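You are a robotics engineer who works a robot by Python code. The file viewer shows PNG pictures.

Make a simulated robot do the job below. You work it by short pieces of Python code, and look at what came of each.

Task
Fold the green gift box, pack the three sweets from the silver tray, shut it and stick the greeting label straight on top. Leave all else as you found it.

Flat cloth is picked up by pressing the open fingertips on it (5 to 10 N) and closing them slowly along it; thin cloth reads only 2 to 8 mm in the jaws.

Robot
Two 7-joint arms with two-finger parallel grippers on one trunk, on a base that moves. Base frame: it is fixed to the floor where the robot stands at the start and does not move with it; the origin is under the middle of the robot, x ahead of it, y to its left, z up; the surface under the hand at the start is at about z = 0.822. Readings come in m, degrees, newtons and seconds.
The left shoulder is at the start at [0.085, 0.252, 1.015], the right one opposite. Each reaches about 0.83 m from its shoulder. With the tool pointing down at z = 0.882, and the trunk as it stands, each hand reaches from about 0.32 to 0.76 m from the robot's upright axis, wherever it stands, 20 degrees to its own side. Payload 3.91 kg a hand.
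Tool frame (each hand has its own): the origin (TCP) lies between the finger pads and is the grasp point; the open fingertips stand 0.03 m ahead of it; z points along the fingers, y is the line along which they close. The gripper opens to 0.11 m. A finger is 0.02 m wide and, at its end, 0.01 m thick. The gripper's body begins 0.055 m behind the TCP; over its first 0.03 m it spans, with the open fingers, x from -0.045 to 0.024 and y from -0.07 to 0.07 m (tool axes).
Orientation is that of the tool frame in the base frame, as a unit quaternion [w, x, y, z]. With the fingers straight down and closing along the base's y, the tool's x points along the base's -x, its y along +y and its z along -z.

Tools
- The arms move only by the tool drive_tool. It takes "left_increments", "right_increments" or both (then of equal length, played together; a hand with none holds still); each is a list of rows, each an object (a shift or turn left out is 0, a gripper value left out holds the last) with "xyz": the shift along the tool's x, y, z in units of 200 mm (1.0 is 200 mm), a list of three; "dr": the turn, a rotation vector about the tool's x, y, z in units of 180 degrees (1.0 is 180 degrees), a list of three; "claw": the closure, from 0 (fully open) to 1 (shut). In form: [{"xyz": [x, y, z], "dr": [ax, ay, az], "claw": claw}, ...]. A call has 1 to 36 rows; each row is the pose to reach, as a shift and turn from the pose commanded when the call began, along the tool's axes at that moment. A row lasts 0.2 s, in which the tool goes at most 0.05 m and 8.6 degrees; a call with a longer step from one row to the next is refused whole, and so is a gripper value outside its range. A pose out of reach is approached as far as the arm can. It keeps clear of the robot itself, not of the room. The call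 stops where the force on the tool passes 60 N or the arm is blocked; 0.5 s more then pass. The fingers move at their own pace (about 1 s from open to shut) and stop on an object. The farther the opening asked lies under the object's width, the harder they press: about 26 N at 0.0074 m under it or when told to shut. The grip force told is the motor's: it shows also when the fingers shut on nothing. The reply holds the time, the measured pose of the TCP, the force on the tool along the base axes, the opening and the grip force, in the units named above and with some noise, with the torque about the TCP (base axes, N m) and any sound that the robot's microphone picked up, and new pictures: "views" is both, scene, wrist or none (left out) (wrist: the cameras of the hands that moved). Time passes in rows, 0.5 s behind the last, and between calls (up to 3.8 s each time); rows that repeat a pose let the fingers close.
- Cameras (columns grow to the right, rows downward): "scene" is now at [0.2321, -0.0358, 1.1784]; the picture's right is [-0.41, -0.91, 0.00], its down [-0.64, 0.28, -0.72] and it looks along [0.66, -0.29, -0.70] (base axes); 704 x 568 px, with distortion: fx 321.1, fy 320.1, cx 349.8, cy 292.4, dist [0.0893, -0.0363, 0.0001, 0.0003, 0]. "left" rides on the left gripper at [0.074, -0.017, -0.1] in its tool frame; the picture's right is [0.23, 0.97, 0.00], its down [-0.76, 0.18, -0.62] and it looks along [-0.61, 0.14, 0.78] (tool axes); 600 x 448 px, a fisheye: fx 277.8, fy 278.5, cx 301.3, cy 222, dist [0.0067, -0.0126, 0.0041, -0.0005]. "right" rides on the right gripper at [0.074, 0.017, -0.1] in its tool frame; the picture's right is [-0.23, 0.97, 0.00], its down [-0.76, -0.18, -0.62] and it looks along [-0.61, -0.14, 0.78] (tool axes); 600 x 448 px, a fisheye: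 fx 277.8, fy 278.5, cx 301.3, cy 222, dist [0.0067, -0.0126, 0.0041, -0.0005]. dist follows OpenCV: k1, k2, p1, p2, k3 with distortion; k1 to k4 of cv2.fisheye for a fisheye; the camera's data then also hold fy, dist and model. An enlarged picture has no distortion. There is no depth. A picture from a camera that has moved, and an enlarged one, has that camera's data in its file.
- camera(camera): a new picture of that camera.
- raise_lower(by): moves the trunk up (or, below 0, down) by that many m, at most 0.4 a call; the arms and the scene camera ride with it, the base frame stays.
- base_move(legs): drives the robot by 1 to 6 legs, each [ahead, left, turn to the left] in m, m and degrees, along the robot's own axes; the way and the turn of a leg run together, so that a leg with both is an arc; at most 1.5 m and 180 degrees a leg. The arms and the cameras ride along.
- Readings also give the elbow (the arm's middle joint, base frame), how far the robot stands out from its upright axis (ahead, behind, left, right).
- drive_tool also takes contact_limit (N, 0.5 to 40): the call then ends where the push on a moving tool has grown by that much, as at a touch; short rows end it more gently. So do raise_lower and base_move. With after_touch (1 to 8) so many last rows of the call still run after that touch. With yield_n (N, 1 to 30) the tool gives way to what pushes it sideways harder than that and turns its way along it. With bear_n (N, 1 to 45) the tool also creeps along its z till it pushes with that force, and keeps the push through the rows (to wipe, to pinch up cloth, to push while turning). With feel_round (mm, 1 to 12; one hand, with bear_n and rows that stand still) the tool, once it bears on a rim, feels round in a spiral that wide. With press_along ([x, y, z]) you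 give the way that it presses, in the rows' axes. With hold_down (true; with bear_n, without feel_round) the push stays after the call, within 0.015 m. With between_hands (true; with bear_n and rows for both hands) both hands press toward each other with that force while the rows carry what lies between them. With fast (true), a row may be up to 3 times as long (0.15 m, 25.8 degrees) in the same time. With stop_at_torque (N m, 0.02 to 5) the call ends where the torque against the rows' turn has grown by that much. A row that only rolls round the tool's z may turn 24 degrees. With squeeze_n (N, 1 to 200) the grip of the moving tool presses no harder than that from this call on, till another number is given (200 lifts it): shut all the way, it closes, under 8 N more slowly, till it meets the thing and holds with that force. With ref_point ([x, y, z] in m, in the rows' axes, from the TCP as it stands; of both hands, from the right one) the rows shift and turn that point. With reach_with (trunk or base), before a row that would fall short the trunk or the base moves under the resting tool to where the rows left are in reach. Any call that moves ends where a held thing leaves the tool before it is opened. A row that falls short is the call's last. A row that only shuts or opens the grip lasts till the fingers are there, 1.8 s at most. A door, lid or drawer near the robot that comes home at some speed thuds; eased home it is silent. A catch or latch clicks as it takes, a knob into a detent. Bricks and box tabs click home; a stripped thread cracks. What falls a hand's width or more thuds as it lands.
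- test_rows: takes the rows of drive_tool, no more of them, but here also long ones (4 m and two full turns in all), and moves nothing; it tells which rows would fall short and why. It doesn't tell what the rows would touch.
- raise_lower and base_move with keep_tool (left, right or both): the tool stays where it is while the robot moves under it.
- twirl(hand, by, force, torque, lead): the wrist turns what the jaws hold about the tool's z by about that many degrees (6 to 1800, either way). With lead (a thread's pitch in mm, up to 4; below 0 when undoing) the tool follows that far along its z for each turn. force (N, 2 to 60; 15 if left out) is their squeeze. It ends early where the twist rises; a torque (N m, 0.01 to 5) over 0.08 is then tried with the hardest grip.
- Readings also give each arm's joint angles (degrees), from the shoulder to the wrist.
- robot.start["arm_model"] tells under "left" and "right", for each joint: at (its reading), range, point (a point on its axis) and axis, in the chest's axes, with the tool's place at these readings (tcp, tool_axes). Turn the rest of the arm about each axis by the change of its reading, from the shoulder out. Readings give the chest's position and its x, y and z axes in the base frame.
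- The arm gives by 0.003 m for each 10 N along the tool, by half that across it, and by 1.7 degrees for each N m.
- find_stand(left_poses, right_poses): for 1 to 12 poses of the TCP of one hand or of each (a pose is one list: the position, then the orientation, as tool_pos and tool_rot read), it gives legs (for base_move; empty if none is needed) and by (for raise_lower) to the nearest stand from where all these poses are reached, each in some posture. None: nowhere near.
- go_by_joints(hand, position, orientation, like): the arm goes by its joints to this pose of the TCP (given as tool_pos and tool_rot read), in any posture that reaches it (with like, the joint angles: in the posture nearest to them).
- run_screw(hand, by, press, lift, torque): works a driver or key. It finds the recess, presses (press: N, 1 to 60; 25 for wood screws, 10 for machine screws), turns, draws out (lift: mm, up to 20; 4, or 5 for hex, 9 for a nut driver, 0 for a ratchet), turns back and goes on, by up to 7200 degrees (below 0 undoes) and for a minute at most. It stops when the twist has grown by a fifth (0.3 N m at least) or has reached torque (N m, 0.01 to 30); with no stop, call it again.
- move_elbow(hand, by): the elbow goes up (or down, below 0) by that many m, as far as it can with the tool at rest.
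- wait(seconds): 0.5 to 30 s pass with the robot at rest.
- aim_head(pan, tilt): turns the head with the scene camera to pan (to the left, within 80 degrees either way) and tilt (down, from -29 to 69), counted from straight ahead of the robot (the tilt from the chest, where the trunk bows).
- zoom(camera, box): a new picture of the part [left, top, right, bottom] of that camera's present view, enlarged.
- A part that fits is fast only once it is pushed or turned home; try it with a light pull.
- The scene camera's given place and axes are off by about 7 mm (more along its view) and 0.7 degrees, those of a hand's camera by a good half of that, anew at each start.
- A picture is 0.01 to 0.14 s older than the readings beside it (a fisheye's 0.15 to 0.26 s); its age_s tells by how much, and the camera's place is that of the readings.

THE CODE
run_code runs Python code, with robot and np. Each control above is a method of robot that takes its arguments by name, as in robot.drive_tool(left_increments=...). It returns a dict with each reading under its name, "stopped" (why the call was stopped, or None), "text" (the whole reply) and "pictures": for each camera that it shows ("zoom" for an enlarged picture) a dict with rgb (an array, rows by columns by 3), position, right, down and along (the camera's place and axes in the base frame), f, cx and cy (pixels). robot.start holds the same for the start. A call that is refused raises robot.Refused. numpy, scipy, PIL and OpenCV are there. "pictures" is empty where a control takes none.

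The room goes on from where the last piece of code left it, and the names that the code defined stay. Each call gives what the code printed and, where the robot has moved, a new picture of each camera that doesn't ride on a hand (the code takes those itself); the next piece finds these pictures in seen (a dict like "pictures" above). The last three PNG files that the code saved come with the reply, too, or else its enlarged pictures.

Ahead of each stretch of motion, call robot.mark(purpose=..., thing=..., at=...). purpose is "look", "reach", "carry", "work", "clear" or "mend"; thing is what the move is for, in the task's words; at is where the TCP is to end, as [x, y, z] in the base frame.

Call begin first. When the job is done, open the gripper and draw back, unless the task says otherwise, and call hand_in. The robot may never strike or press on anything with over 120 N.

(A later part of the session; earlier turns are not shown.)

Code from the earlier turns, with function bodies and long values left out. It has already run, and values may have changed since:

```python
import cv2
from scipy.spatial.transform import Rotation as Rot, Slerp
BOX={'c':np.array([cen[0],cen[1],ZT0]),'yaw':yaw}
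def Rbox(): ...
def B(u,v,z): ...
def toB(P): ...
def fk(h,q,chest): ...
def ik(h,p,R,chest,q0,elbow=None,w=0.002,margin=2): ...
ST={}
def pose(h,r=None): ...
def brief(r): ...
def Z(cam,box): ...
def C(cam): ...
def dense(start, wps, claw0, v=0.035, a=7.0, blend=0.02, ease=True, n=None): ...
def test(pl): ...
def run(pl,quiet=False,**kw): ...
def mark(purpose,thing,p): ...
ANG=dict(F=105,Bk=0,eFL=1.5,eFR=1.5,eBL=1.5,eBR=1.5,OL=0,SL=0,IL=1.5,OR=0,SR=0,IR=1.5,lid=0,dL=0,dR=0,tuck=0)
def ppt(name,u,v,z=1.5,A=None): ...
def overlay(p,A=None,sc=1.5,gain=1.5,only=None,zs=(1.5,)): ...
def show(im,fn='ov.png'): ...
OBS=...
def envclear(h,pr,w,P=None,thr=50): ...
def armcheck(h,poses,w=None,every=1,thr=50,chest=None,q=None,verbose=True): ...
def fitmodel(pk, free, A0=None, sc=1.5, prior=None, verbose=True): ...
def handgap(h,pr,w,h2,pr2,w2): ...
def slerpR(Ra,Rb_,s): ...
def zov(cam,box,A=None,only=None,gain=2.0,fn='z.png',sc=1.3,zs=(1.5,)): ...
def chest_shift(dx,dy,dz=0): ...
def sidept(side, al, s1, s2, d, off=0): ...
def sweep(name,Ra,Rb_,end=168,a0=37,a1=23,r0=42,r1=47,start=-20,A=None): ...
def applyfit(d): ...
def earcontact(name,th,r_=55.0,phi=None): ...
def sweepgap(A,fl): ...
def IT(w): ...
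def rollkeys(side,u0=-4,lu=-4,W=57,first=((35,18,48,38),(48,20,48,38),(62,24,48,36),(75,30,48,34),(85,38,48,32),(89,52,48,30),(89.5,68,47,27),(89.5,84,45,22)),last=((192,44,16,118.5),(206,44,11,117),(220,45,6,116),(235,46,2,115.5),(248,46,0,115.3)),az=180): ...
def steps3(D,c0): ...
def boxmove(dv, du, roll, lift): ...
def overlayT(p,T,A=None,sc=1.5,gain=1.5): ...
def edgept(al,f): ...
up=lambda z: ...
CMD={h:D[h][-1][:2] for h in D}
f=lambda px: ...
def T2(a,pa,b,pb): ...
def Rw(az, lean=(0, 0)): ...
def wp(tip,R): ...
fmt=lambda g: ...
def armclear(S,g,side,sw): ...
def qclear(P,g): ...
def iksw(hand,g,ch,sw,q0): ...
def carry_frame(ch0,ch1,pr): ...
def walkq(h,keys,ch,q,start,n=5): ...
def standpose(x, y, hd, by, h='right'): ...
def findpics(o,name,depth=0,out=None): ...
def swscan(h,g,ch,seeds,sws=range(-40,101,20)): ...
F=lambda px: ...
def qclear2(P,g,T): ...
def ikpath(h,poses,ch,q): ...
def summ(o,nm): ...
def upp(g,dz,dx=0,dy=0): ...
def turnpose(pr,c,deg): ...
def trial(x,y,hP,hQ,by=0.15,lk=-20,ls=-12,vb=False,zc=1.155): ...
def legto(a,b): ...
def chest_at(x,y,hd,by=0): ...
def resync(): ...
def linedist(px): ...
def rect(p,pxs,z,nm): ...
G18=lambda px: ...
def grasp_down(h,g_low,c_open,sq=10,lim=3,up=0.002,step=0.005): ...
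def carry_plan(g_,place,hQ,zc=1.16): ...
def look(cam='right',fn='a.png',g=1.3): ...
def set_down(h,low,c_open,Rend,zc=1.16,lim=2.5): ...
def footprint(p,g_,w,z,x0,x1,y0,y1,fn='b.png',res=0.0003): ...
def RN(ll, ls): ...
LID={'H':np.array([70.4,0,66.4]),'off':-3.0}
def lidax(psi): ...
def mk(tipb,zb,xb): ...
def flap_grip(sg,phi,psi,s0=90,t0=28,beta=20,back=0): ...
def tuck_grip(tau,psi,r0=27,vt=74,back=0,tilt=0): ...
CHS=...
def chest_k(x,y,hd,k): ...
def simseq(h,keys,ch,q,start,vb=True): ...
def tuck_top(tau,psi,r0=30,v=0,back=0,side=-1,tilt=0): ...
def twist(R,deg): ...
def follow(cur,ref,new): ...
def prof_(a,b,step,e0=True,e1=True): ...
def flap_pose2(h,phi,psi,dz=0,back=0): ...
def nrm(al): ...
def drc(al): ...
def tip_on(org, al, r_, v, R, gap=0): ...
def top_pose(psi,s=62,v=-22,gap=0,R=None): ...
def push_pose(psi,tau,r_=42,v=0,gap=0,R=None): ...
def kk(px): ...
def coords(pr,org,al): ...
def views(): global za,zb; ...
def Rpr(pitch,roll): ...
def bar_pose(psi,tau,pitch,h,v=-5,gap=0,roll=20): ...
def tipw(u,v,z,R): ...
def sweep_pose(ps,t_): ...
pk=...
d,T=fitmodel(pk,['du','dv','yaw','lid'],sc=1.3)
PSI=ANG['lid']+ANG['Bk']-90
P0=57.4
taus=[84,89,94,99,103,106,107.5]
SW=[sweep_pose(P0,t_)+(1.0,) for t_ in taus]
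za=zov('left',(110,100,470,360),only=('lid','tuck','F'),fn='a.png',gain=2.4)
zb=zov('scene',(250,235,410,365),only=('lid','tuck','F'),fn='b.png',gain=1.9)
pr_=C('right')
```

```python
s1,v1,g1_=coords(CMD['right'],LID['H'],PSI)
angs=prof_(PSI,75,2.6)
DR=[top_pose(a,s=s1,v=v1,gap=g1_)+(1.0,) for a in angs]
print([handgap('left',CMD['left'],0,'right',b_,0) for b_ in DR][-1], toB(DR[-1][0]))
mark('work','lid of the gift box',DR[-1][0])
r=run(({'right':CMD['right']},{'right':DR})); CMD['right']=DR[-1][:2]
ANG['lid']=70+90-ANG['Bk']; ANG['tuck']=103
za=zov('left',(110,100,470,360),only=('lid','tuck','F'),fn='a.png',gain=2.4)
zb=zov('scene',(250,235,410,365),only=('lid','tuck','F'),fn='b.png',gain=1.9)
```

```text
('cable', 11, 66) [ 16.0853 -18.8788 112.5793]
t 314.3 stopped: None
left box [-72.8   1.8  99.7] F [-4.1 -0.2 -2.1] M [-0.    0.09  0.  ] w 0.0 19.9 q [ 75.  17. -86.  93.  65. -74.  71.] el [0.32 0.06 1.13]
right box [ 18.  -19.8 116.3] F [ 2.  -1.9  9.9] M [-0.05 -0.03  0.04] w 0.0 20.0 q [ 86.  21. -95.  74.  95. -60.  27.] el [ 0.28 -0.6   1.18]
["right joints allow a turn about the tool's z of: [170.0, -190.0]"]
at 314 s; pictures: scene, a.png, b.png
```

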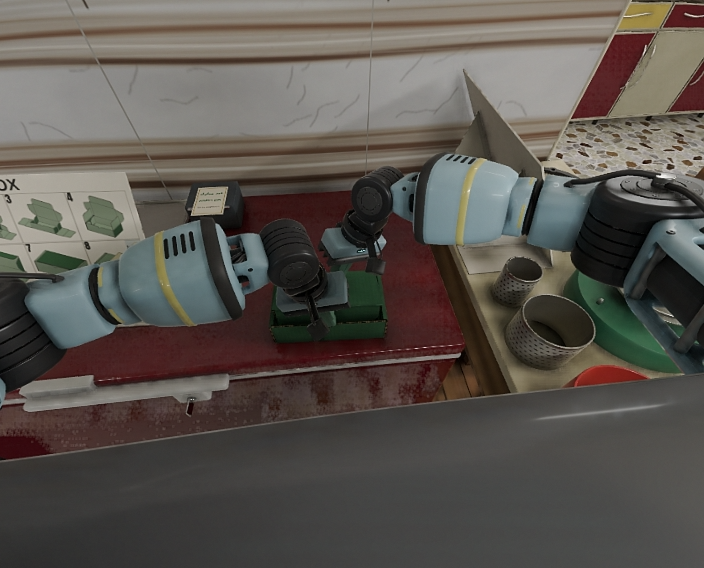

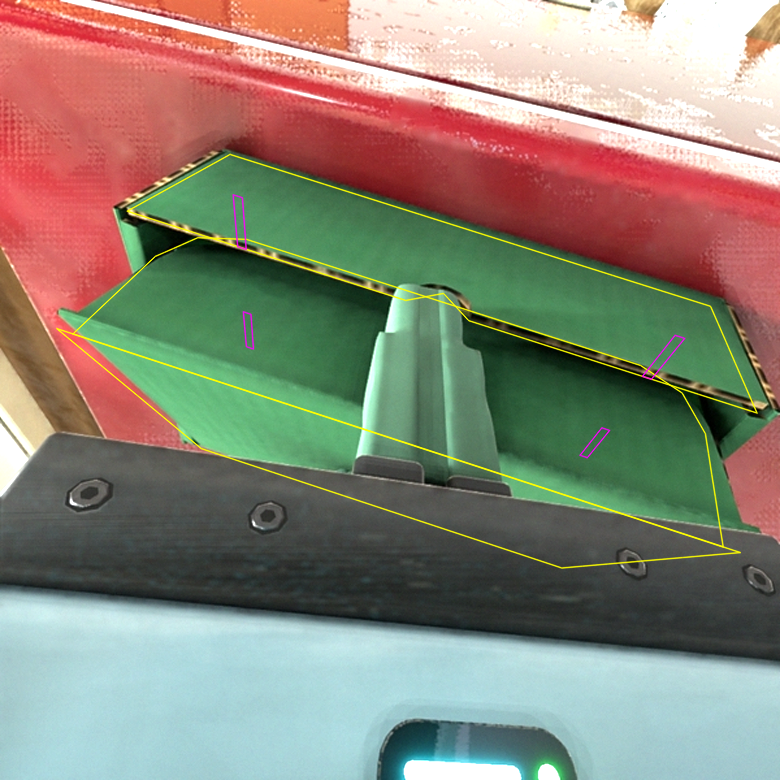

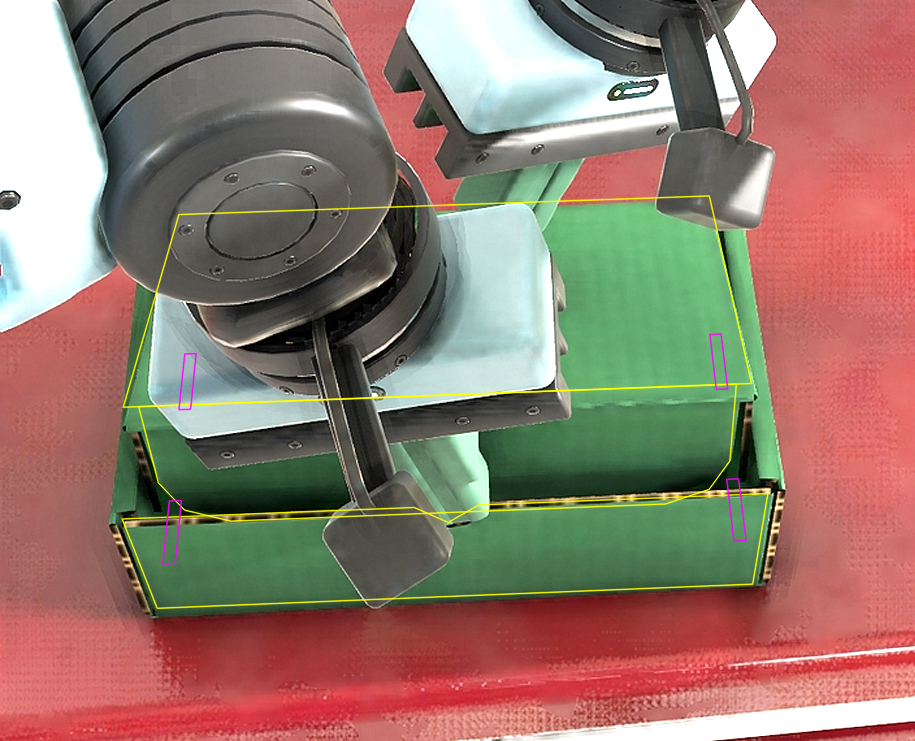

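```python
def Rlab(yaw,elev=0,side=1):
    a=np.radians(yaw); e=np.radians(elev); z=np.array([np.cos(a)*np.cos(e),np.sin(a)*np.cos(e),-np.sin(e)]); x=side*np.array([-np.sin(a),np.cos(a),0])
    return np.array([x,np.cross(z,x),z]).T
LABtip=np.array([0.816,-0.037,0.891]); byaw=np.degrees(BOX['yaw'])
OBS['box']=np.array([B(u,v,z) for u in np.linspace(-69,69,12) for v in np.linspace(-115,115,18) for z in (10,40,68)])
for stand in [(-0.0135,-0.237,-4,'mid'),(-0.0135,-0.237,-4,'lo'),(-0.05,-0.30,-4,'mid'),(-0.05,-0.30,-4,'lo')]:
    ch=chest_k(*stand); print(stand)
    q0=np.array([130,17,-100,100,90,-60,75.]); q0=ik('left',np.array([0.42,-0.2,0.98]),pose('left')[1],ch,q0)[0]; st=fk('left',q0,ch)[:2]
    for dy in (14,):
        Rg=Rlab(-5.5+dy); g_=wp(LABtip,Rg); pre=(g_[0]-Rg[:,2]*0.06,Rg); out=(g_[0]+[-0.10,0.0,0.04],Rg)
        Rp=Rot.from_rotvec(Rbox()[:,1]*np.radians(6)).as_matrix()@Rlab(byaw+dy); pp=wp(B(-40,-20,80),Rp)
        keys=[('pre',[(np.array([0.62,-0.10,0.96]),slerpR(st[1],Rg,0.75)),pre]),('grip',[g_]),('out',[out]),('over',[(pp[0]+[0,0,0.04],Rp)]),('place',[pp]),('back',[(pp[0]-Rp[:,2]*0.035,Rp)])]
        simseq('left',keys,ch,q0,st)
        print('     ',envclear('left',g_,20,None,70))
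```

```text
(-0.0135, -0.237, -4, 'mid')
    left pre [ 130.   19. -145.   86.    0.  -74.   52.] el [0.4  0.08 1.12] err 0.000 q6 -82..-74 {'card:cam': 19, 'disp:f+': 40}
    left grip [ 126.   16. -144.   68.    1.  -62.   53.] el [0.41 0.06 1.1 ] err 0.000 q6 -68..-62 {'card:cam': 26, 'disp:f+': 10}
    left out [ 137.   24. -145.  100.    1.  -80.   50.] el [0.39 0.11 1.16] err 0.000 q6 -80..-68 {'card:cam': 0, 'disp:f-': 14}
    left over [ 145.  -21. -125.  117.   48. -113.   60.] el [ 0.35 -0.15  1.2 ] err 0.005 q6 -112..-86 {'card:cam': 40}
    left place [ 138.  -21. -128.  115.   43. -113.   60.] el [ 0.36 -0.15  1.16] err 0.008 q6 -112..-112 {}
    left back [ 140.  -21. -125.  120.   46. -113.   61.] el [ 0.36 -0.15  1.17] err 0.018 q6 -112..-112 {}
      {'card:cam': 26, 'disp:f+': 10, 'box:wjoint': 67}
(-0.0135, -0.237, -4, 'lo')
    left pre [ 144.   24. -142.   95.    4.  -74.   46.] el [0.4 0.1 1.1] err 0.000 q6 -89..-74 {'card:cam': 19, 'disp:f+': 40}
    left grip [ 140.   21. -142.   79.    4.  -63.   46.] el [0.41 0.09 1.08] err 0.000 q6 -68..-63 {'card:cam': 26, 'disp:f+': 10, 'card:fore': 20}
    left out [ 152.   28. -143.  108.    5.  -78.   44.] el [0.38 0.13 1.13] err 0.000 q6 -78..-68 {'card:cam': 0, 'disp:f-': 14}
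    left over [ 161.  -19. -116.  121.   56. -113.   56.] el [ 0.33 -0.14  1.18] err 0.000 q6 -112..-85 {'card:cam': 40}
    left place [ 156.  -21. -120.  120.   53. -113.   60.] el [ 0.34 -0.15  1.16] err 0.003 q6 -112..-112 {}
    left back [ 158.  -21. -116.  124.   57. -113.   61.] el [ 0.34 -0.15  1.17] err 0.012 q6 -112..-112 {}
      {'card:cam': 26, 'disp:f+': 10, 'box:wjoint': 67}
(-0.05, -0.3, -4, 'mid')
    left pre [ 127.   26. -141.   77.   -8.  -64.   52.] el [0.36 0.06 1.1 ] err 0.000 q6 -80..-64 {'card:cam': 19, 'disp:f+': 40}
    left grip [ 121.   21. -140.   56.   -7.  -51.   54.] el [0.37 0.02 1.07] err 0.000 q6 -57..-50 {'card:cam': 26, 'disp:f+': 10}
    left out [ 135.   33. -143.   93.   -7.  -70.   48.] el [0.34 0.09 1.14] err 0.000 q6 -69..-58 {'card:cam': 0, 'disp:f-': 14}
    left over [ 145.  -12. -131.  124.   41. -113.   61.] el [ 0.33 -0.17  1.2 ] err 0.000 q6 -112..-76 {'card:cam': 40}
    left place [ 140.  -16. -136.  121.   39. -113.   65.] el [ 0.34 -0.18  1.17] err 0.000 q6 -112..-112 {}
    left back [ 144.  -21. -135.  124.   47. -113.   72.] el [ 0.32 -0.21  1.19] err 0.003 q6 -112..-112 {}
      {'card:cam': 26, 'disp:f+': 10, 'box:wjoint': 67}
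(-0.05, -0.3, -4, 'lo')
    left pre [ 138.   34. -133.   88.   -6.  -63.   39.] el [0.35 0.1  1.06] err 0.000 q6 -89..-63 {'card:cam': 19, 'disp:f+': 40}
    left grip [ 134.   28. -132.   69.   -5.  -52.   42.] el [0.36 0.06 1.04] err 0.000 q6 -57..-52 {'card:cam': 26, 'disp:f+': 10}
    left out [ 145.   41. -134.  101.   -4.  -67.   35.] el [0.32 0.13 1.09] err 0.000 q6 -67..-57 {'card:cam': 0, 'disp:f-': 14}
    left over [ 158.   -6. -121.  129.   46. -113.   54.] el [ 0.33 -0.14  1.18] err 0.000 q6 -112..-74 {'card:cam': 40}
    left place [ 155.  -11. -127.  128.   45. -113.   60.] el [ 0.33 -0.16  1.16] err 0.000 q6 -112..-112 {}
    left back [ 160.  -17. -125.  131.   54. -113.   68.] el [ 0.31 -0.19  1.18] err 0.000 q6 -112..-112 {}
      {'card:cam': 26, 'disp:f+': 10, 'box:wjoint': 67}
at 314 s; pictures: none, as the robot has not moved
```

```python
brief(ST['r'])
p=look('scene','a.png',1.1); p=look('left','b.png'); p=look('right','c.png')
```

```text
t 314.3 stopped: None
left box [-72.8   1.8  99.7] F [-4.1 -0.2 -2.1] M [-0.    0.09  0.  ] w 0.0 19.9 q [ 75.  17. -86.  93.  65. -74.  71.] el [0.32 0.06 1.13]
right box [ 18.  -19.8 116.3] F [ 2.  -1.9  9.9] M [-0.05 -0.03  0.04] w 0.0 20.0 q [ 86.  21. -95.  74.  95. -60.  27.] el [ 0.28 -0.6   1.18]
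["right joints allow a turn about the tool's z of: [170.0, -190.0]"]
at 314 s; pictures: a.png, b.png, c.png
```

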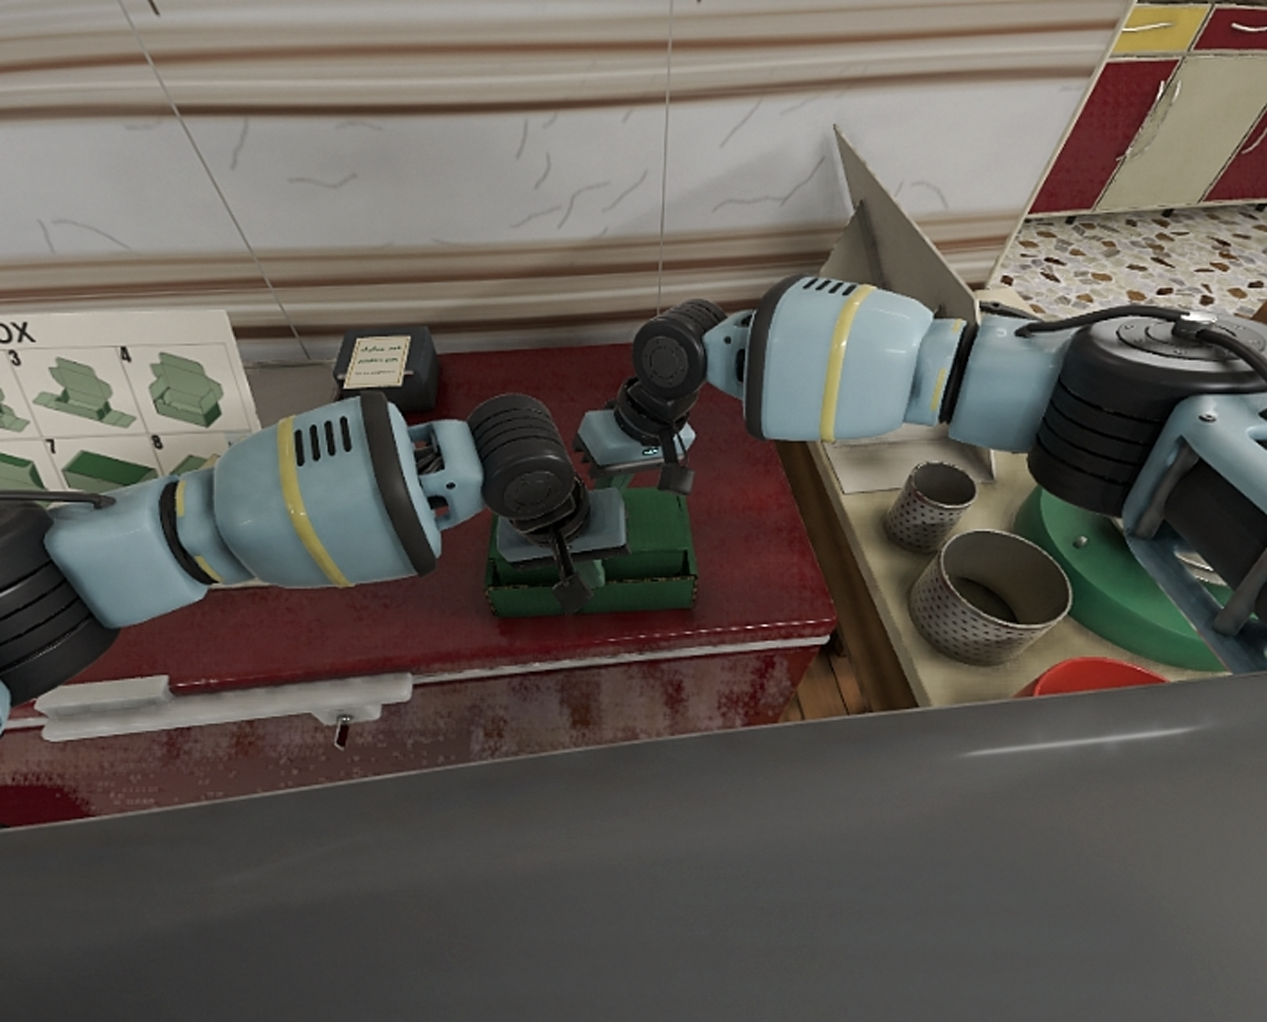

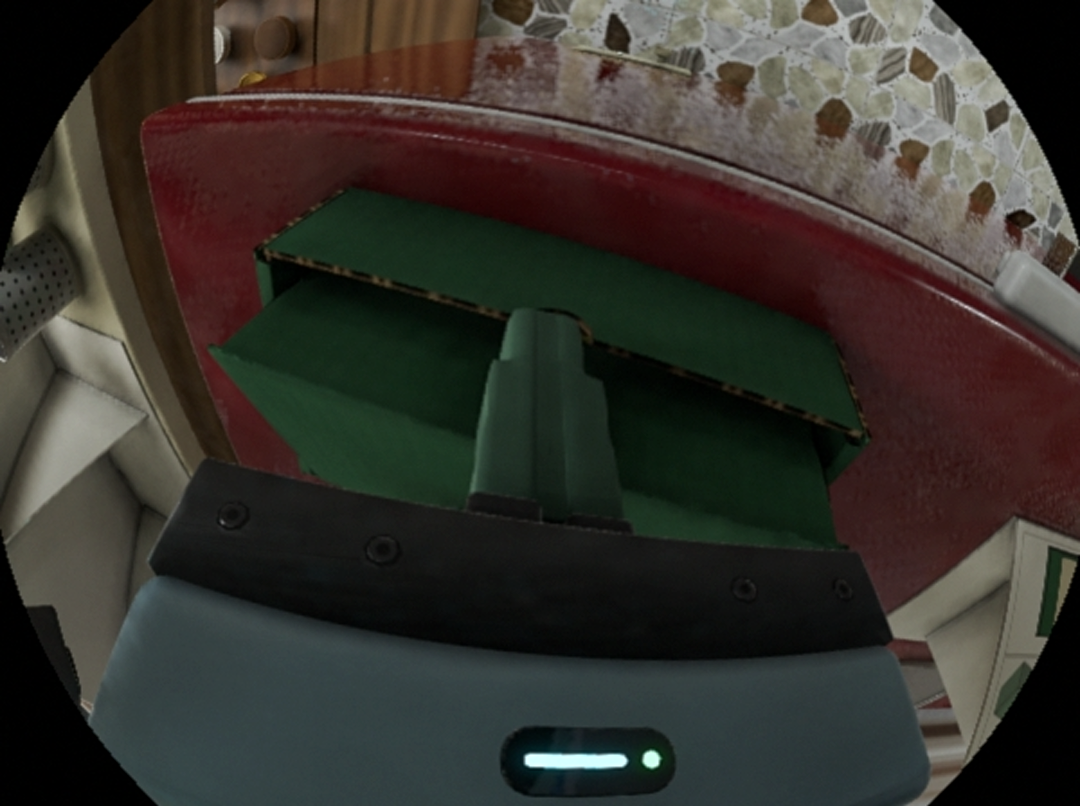

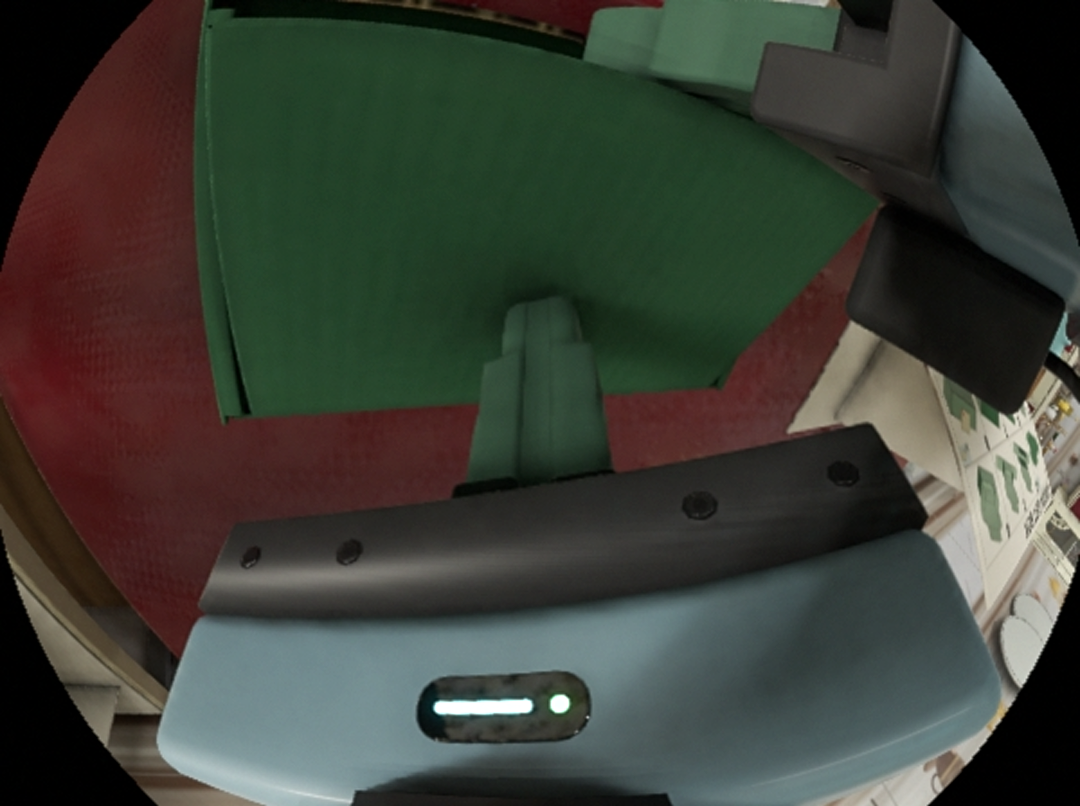

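```python
L0=CMD['left']; Lb=toB(L0[0]); print(Lb, toB(CMD['right'][0]))
Lw=[(B(Lb[0]-26,Lb[1],Lb[2]+3),L0[1],1.0,0.014),(B(Lb[0]-36,Lb[1]+35,Lb[2]+45),L0[1],1.0,0.02)]
aa=prof_(75,95,2.6)
DR=[CMD['right']+(1.0,)]*1+[top_pose(a,s=s1,v=v1,gap=g1_)+(1.0,) for a in aa]
DL=dense(L0,Lw,1.0,blend=0.012)
print(len(DL),len(DR))
DL=dense(L0,Lw,1.0,blend=0.012,n=len(DR))
for l,r_ in zip(DL,DR): print(toB(l[0]).round(1),toB(r_[0]).round(1),handgap('left',l,0,'right',r_,0),handgap('right',r_,0,'left',l,0))
armcheck('left',DL,every=4); armcheck('right',DR,every=4)
pl=({'left':L0,'right':CMD['right']},{'left':DL,'right':DR}); test(pl)
```

```text
[-71.63     2.2374 100.7282] [ 16.0853 -18.8788 112.5793]
6 10
[-75.4   2.2 101.2] [ 16.1 -18.9 112.6] ('cable', 14, 69) ('body', 14, 69)
[-82.8   2.2 102. ] [ 15.7 -18.9 111.3] ('cable', 20, 73) ('body', 20, 73)
[-90.3   2.2 102.9] [ 15.  -18.9 108.9] ('cable', 25, 78) ('body', 25, 78)
[-96.3   4.  105.6] [ 14.4 -18.9 106.3] ('body', 28, 83) ('cam', 28, 83)
[-99.6   9.1 112. ] [ 13.9 -18.9 103.8] ('body', 31, 89) ('cam', 31, 89)
[-101.5   15.9  120.1] [ 13.5 -18.9 101.2] ('body', 36, 96) ('cam', 36, 96)
[-103.5   22.7  128.3] [ 13.2 -18.9  98.6] ('body', 44, 104) ('cam', 43, 104)
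[-105.4   29.5  136.4] [ 13.1 -18.9  96. ] ('body', 53, 112) ('cam', 53, 112)
[-107.    34.9  142.9] [ 13.1 -18.9  93.5] ('body', 61, 119) ('cam', 61, 119)
[-107.6   37.2  145.7] [ 13.1 -18.9  92.4] ('body', 65, 122) ('cam', 65, 122)
0 [ 75.  17. -86.  94.  65. -75.  72.] err 0.000 0.0 el [0.32 0.06 1.13] {'box:f+': 2}
4 [ 75.  20. -86. 101.  64. -77.  76.] err 0.000 0.0 el [0.32 0.08 1.13] {'box:f+': 22}
8 [ 78.  25. -84. 107.  67. -79.  77.] err 0.000 0.0 el [0.31 0.1  1.15] {}
9 [ 78.  25. -84. 108.  67. -79.  77.] err 0.000 0.0 el [0.31 0.11 1.15] {}
0 [ 86.  21. -95.  75.  95. -60.  27.] err 0.000 0.0 el [ 0.28 -0.6   1.18] {'box:f-': 12}
4 [ 85.  21. -96.  74.  95. -59.  27.] err 0.000 0.0 el [ 0.28 -0.6   1.18] {'box:f-': 3}
8 [ 84.  20. -96.  74.  94. -58.  26.] err 0.000 0.0 el [ 0.28 -0.6   1.17] {'box:f+': -1}
9 [ 84.  20. -96.  73.  94. -58.  26.] err 0.000 0.0 el [ 0.28 -0.6   1.17] {'box:f+': -2}
10 rows: every row is in reach
at 314 s; pictures: scene
```

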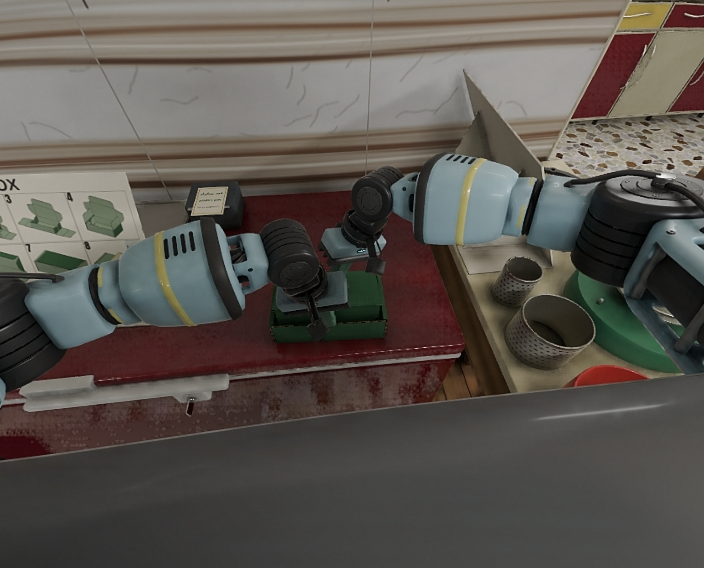

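```python
mark('work','lid of the green gift box',DR[-1][0])
r=run(pl); CMD['left']=DL[-1][:2]; CMD['right']=DR[-1][:2]
p=look('left','b.png'); p=look('right','c.png')
```

```text
t 316.6 stopped: None
left box [-106.5   37.1  145.6] F [ 0.2  0.2 -0.7] M [-0.06  0.03  0.  ] w 0.0 20.6 q [ 78.  25. -84. 108.  67. -79.  77.] el [0.31 0.1  1.15]
right box [ 13.4 -19.9  95. ] F [ 0.8 -1.3 10.5] M [-0.08  0.04 -0.02] w 0.0 20.2 q [ 84.  21. -95.  74.  94. -59.  26.] el [ 0.28 -0.6   1.17]
["left joints allow a turn about the tool's z of: [250.0, -120.0]", "right joints allow a turn about the tool's z of: [150.0, -190.0]"]
at 317 s; pictures: scene, b.png, c.png
```

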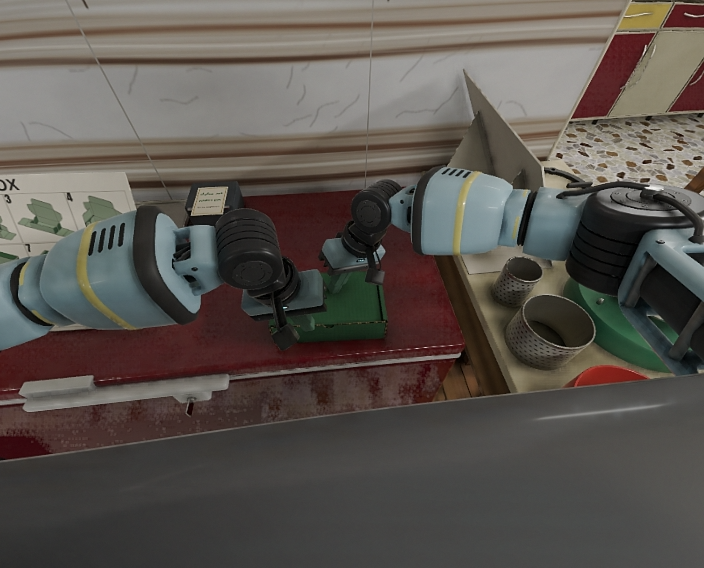

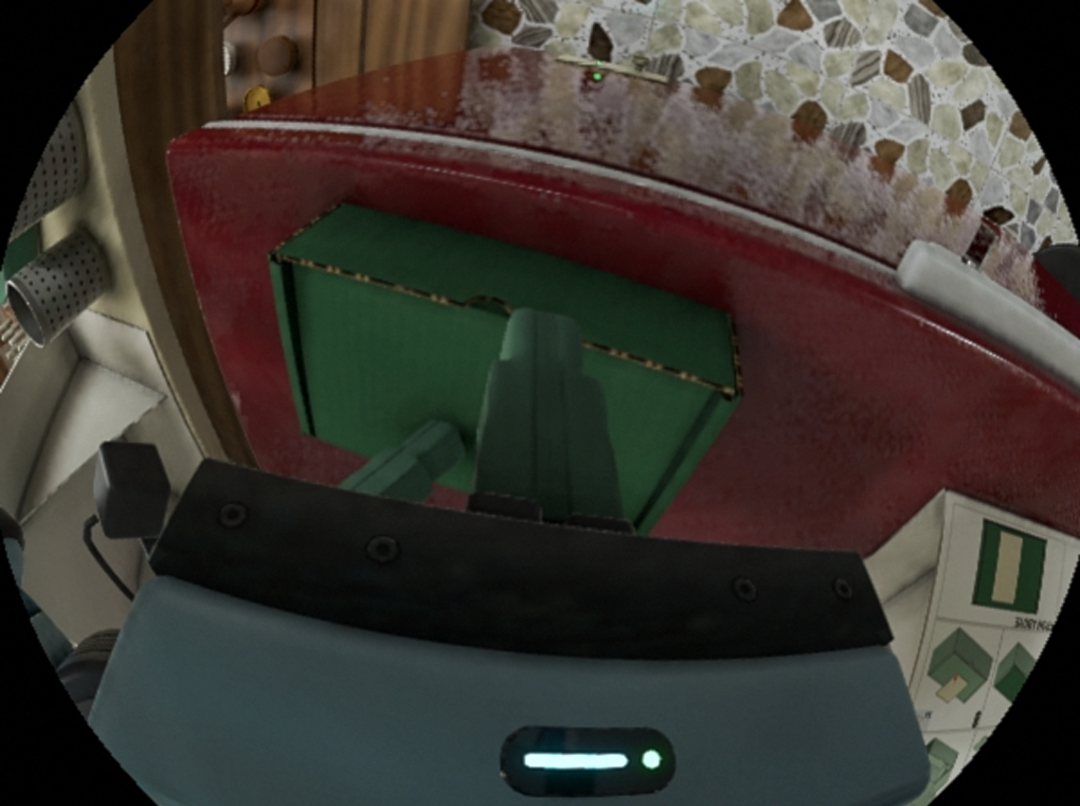

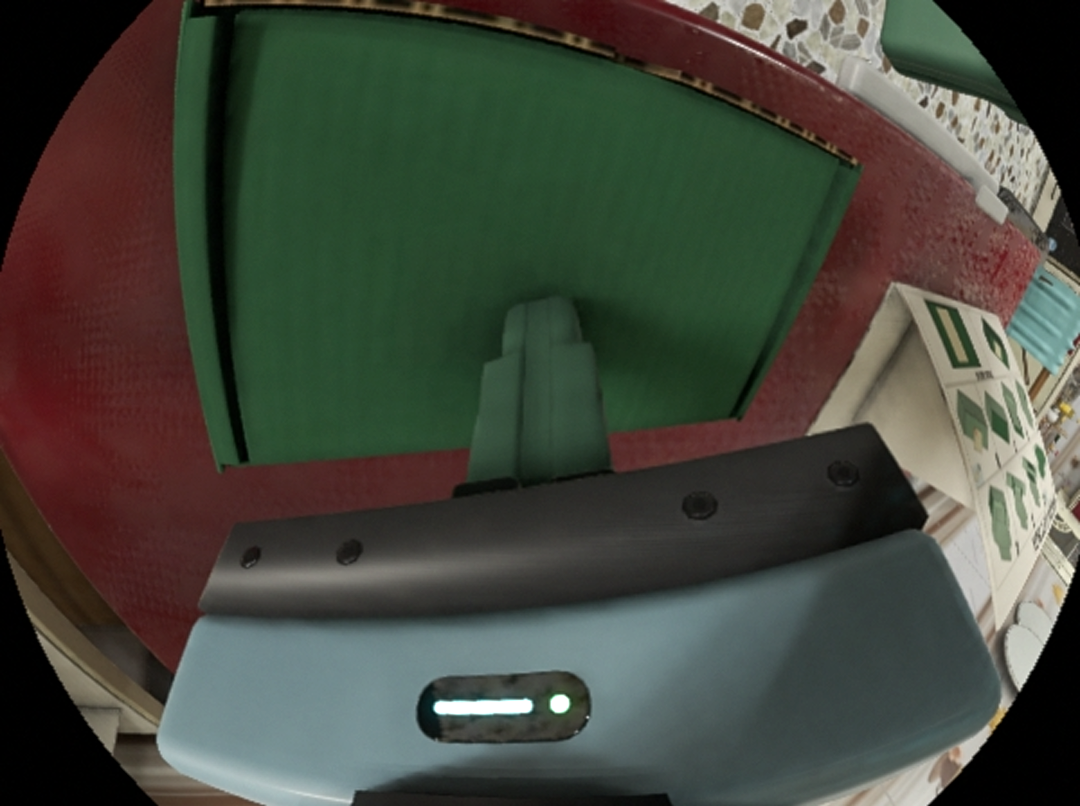

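```python
z=Z('left',[130,90,310,230]); show(np.clip(z['rgb']*1.8,0,255).astype(np.uint8),'a.png')
z=Z('left',[290,150,450,290]); show(np.clip(z['rgb']*1.8,0,255).astype(np.uint8),'b.png')
z=Z('right',[330,0,510,150]); show(np.clip(z['rgb']*1.8,0,255).astype(np.uint8),'c.png')
print(coords(pose('right'),LID['H'],90))
```

```text
(np.float64(55.726358154420744), np.float64(-8.579332437832608), np.float64(-4.042340407833567))
at 317 s; pictures: a.png, b.png, c.png
```

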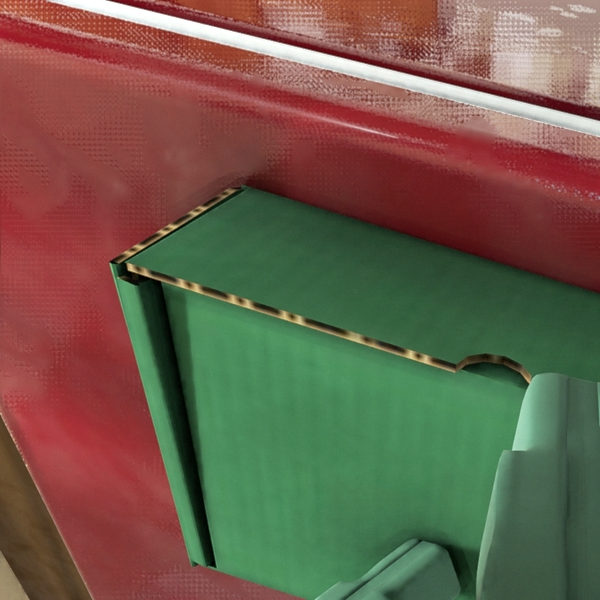

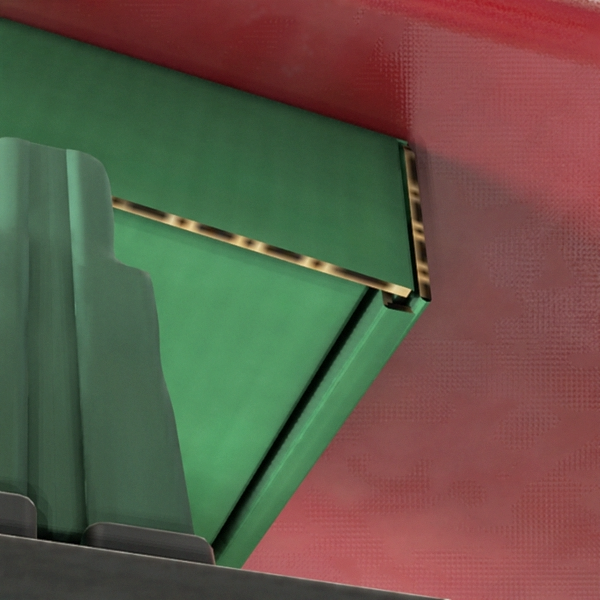

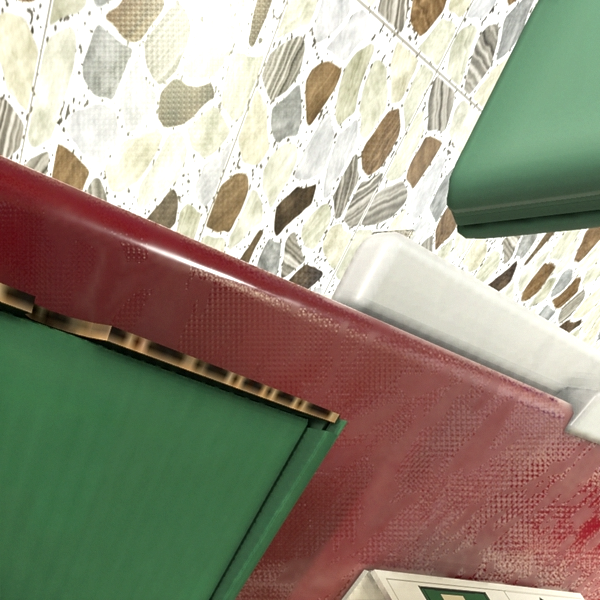

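```python
z=Z('scene',[172,165,252,235]); show(cv2.resize(np.clip(z['rgb']*1.4,0,255).astype(np.uint8),None,fx=1.5,fy=1.5,interpolation=cv2.INTER_CUBIC),'a.png'); ZL=z
z=Z('left',[500,260,600,420]); show(cv2.resize(np.rot90(np.clip(z['rgb']*1.8,0,255).astype(np.uint8),2).copy(),None,fx=1.5,fy=1.5,interpolation=cv2.INTER_CUBIC),'b.png')
z=Z('right',[470,140,600,340]); show(cv2.resize(np.rot90(np.clip(z['rgb']*1.3,0,255).astype(np.uint8),2).copy(),None,fx=1.5,fy=1.5,interpolation=cv2.INTER_CUBIC),'c.png')
import os; print(sorted(os.listdir('.'))[:100])
```

```text
['.link', '.mark', '.new', '.shown', 'a.png', 'b.png', 'c.png', 'd.png', 'g.png', 'l.png', 'l0.png', 'left.png', 'm1.png', 'm2.png', 'm3.png', 'now.json', 'o.png', 'o2.png', 'o3.png', 'ov.png', 'pics', 'printed.txt', 'r.png', 'r0.png', 'right.png', 's.png', 's1.png', 's3.png', 'scene.png', 'w.png', 'z0.png', 'z1.png', 'z2.png', 'z3.png']
at 317 s; pictures: a.png, b.png, c.png
```

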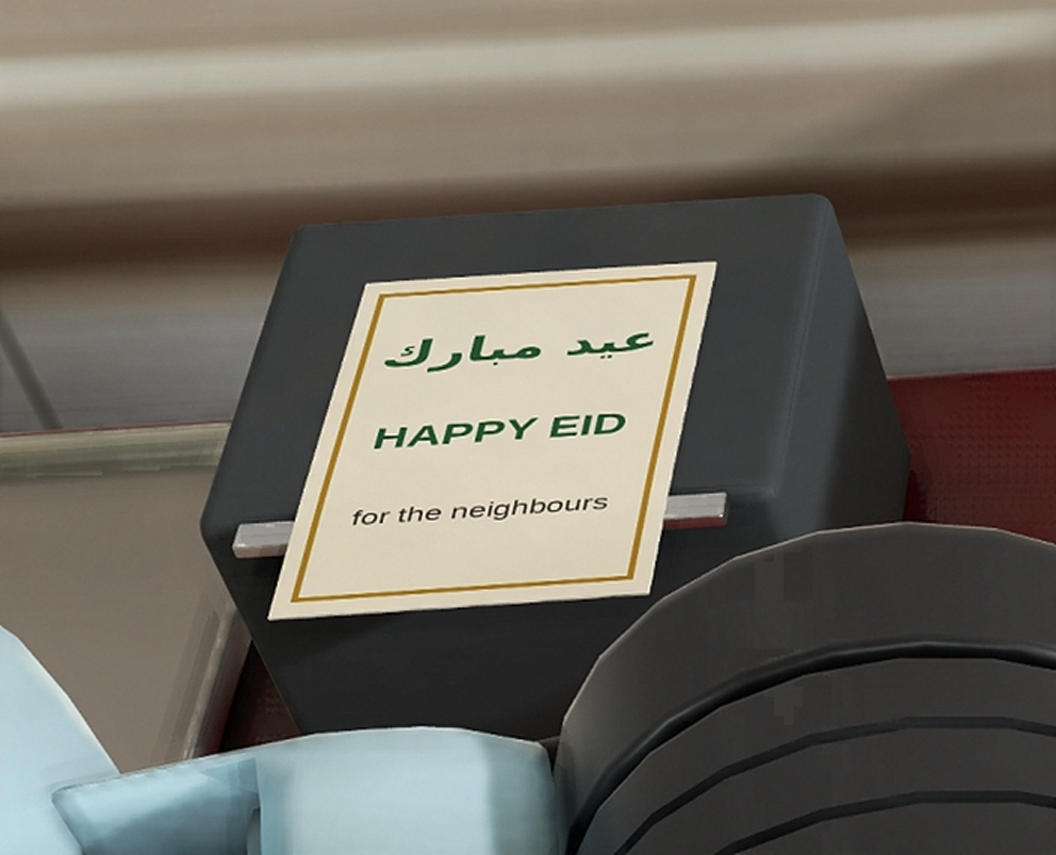

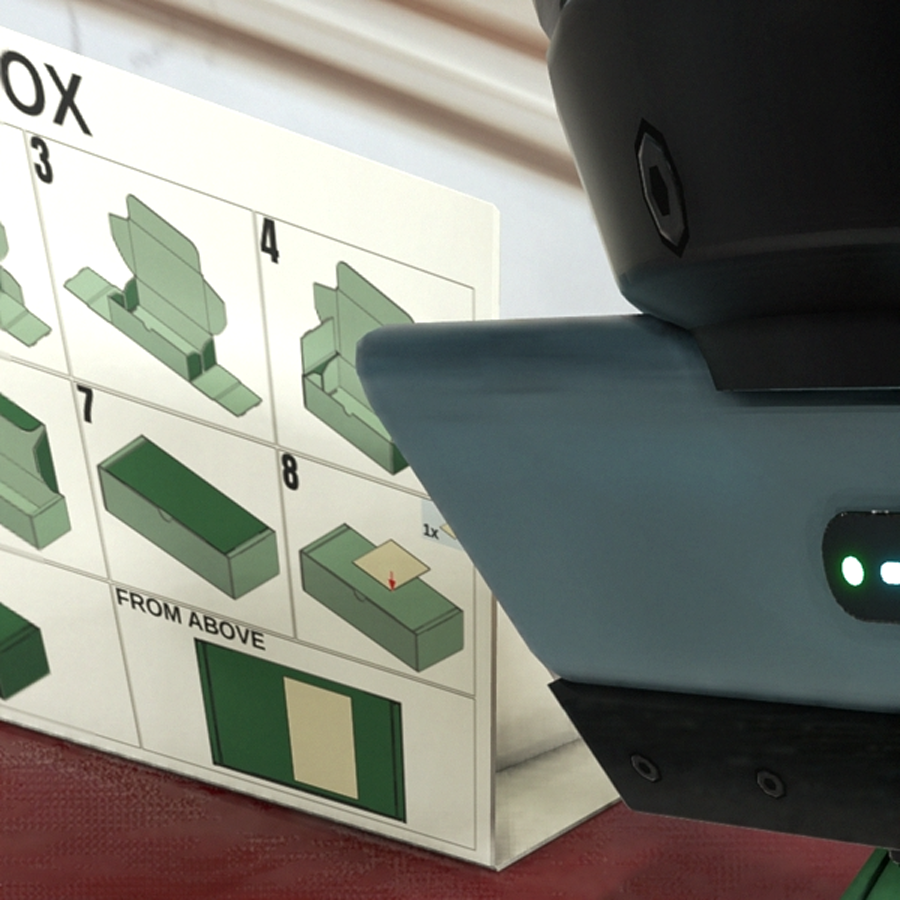

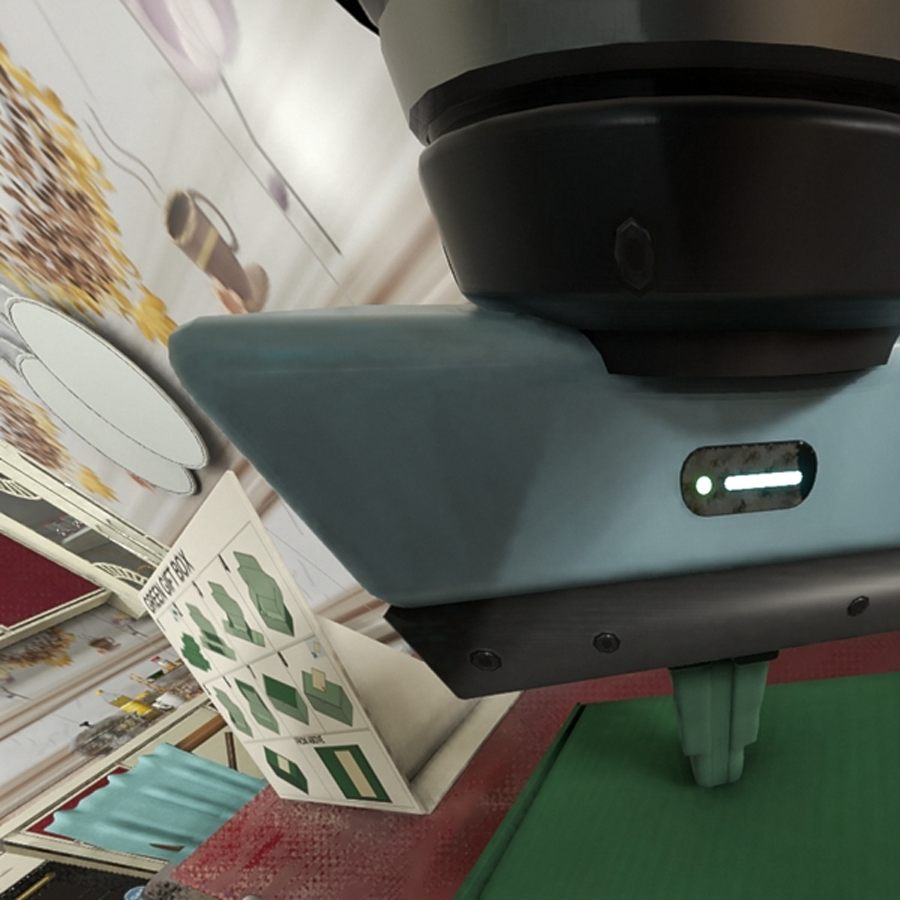

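```python
print(CHS); print({k:(v.shape,v.min(0).round(3),v.max(0).round(3)) for k,v in OBS.items()})
print(ST['r']['text'])
```

```text
{'hi': (array([-0.0056,  0.    ,  1.254 ]), 9.8), 'mid': (array([0.056, 0.   , 1.1  ]), 30.4), 'm2': (array([0.032, 0.   , 1.178]), 22), 'lo': (array([0.068, 0.   , 1.027]), 34.9)}
{'card': ((2000, 3), array([0.529, 0.023, 0.822]), array([0.77 , 0.472, 1.086])), 'card2': ((1825, 3), array([ 0.505, -0.88 ,  0.85 ]), array([ 0.95 , -0.636,  1.114])), 'table2': ((1600, 3), array([ 0.1 , -0.9 ,  0.85]), array([ 0.935, -0.57 ,  0.85 ])), 'cups': ((576, 3), array([ 0.093, -1.   ,  0.85 ]), array([ 0.475, -0.622,  0.98 ])), 'disp': ((364, 3), array([ 0.795, -0.11 ,  0.83 ]), array([0.96 , 0.021, 0.891])), 'wall': ((2500, 3), array([ 0.915, -0.6  ,  0.82 ]), array([1.02, 0.5 , 1.4 ])), 'box': ((648, 3), array([ 0.4  , -0.417,  0.832]), array([ 0.57 , -0.169,  0.89 ]))}
time_s: 316.6
left_tool_pos: [0.3854, -0.2405, 0.9676]
left_tool_rot: [0.054, 0.078, 0.989, -0.112]
left_contact_force: [0.2, 0.2, -0.7]
left_moment: [-0.05, 0.04, 0.0]
left_grip_width: 0.0
left_grasp_force: 20.6
left_joint angles: [78.1, 25.1, -84.4, 107.7, 67.4, -78.8, 76.6]
left_elbow: [0.3149, 0.1043, 1.1486]
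right_tool_pos: [0.4957, -0.3145, 0.917]
right_tool_rot: [0.046, -0.165, 0.967, 0.187]
right_contact_force: [0.6, -1.4, 10.5]
right_moment: [-0.07, 0.05, -0.02]
right_grip_width: 0.0
right_grasp_force: 20.2
right_joint angles: [84.1, 20.6, -95.4, 73.9, 94.2, -58.6, 26.3]
right_elbow: [0.2819, -0.5968, 1.1727]
left joints allow a turn about the tool's z of: [250.0, -120.0]
right joints allow a turn about the tool's z of: [150.0, -190.0]
trunk travel left (down, up): [-0.508, 0.006]
robot x, y, heading: [-0.0136, -0.2375, -4.0]
stands out: [0.567, 0.28, 0.426, 0.412]
chest position: [-0.0241, -0.237, 1.2576]
chest axes: [[0.9866, -0.0674, -0.1483], [0.0682, 0.9977, 0.0], [0.148, -0.0101, 0.9889]]
head pan, tilt: [-8.1, 52.1]
at 317 s; pictures: none, as the robot has not moved
```

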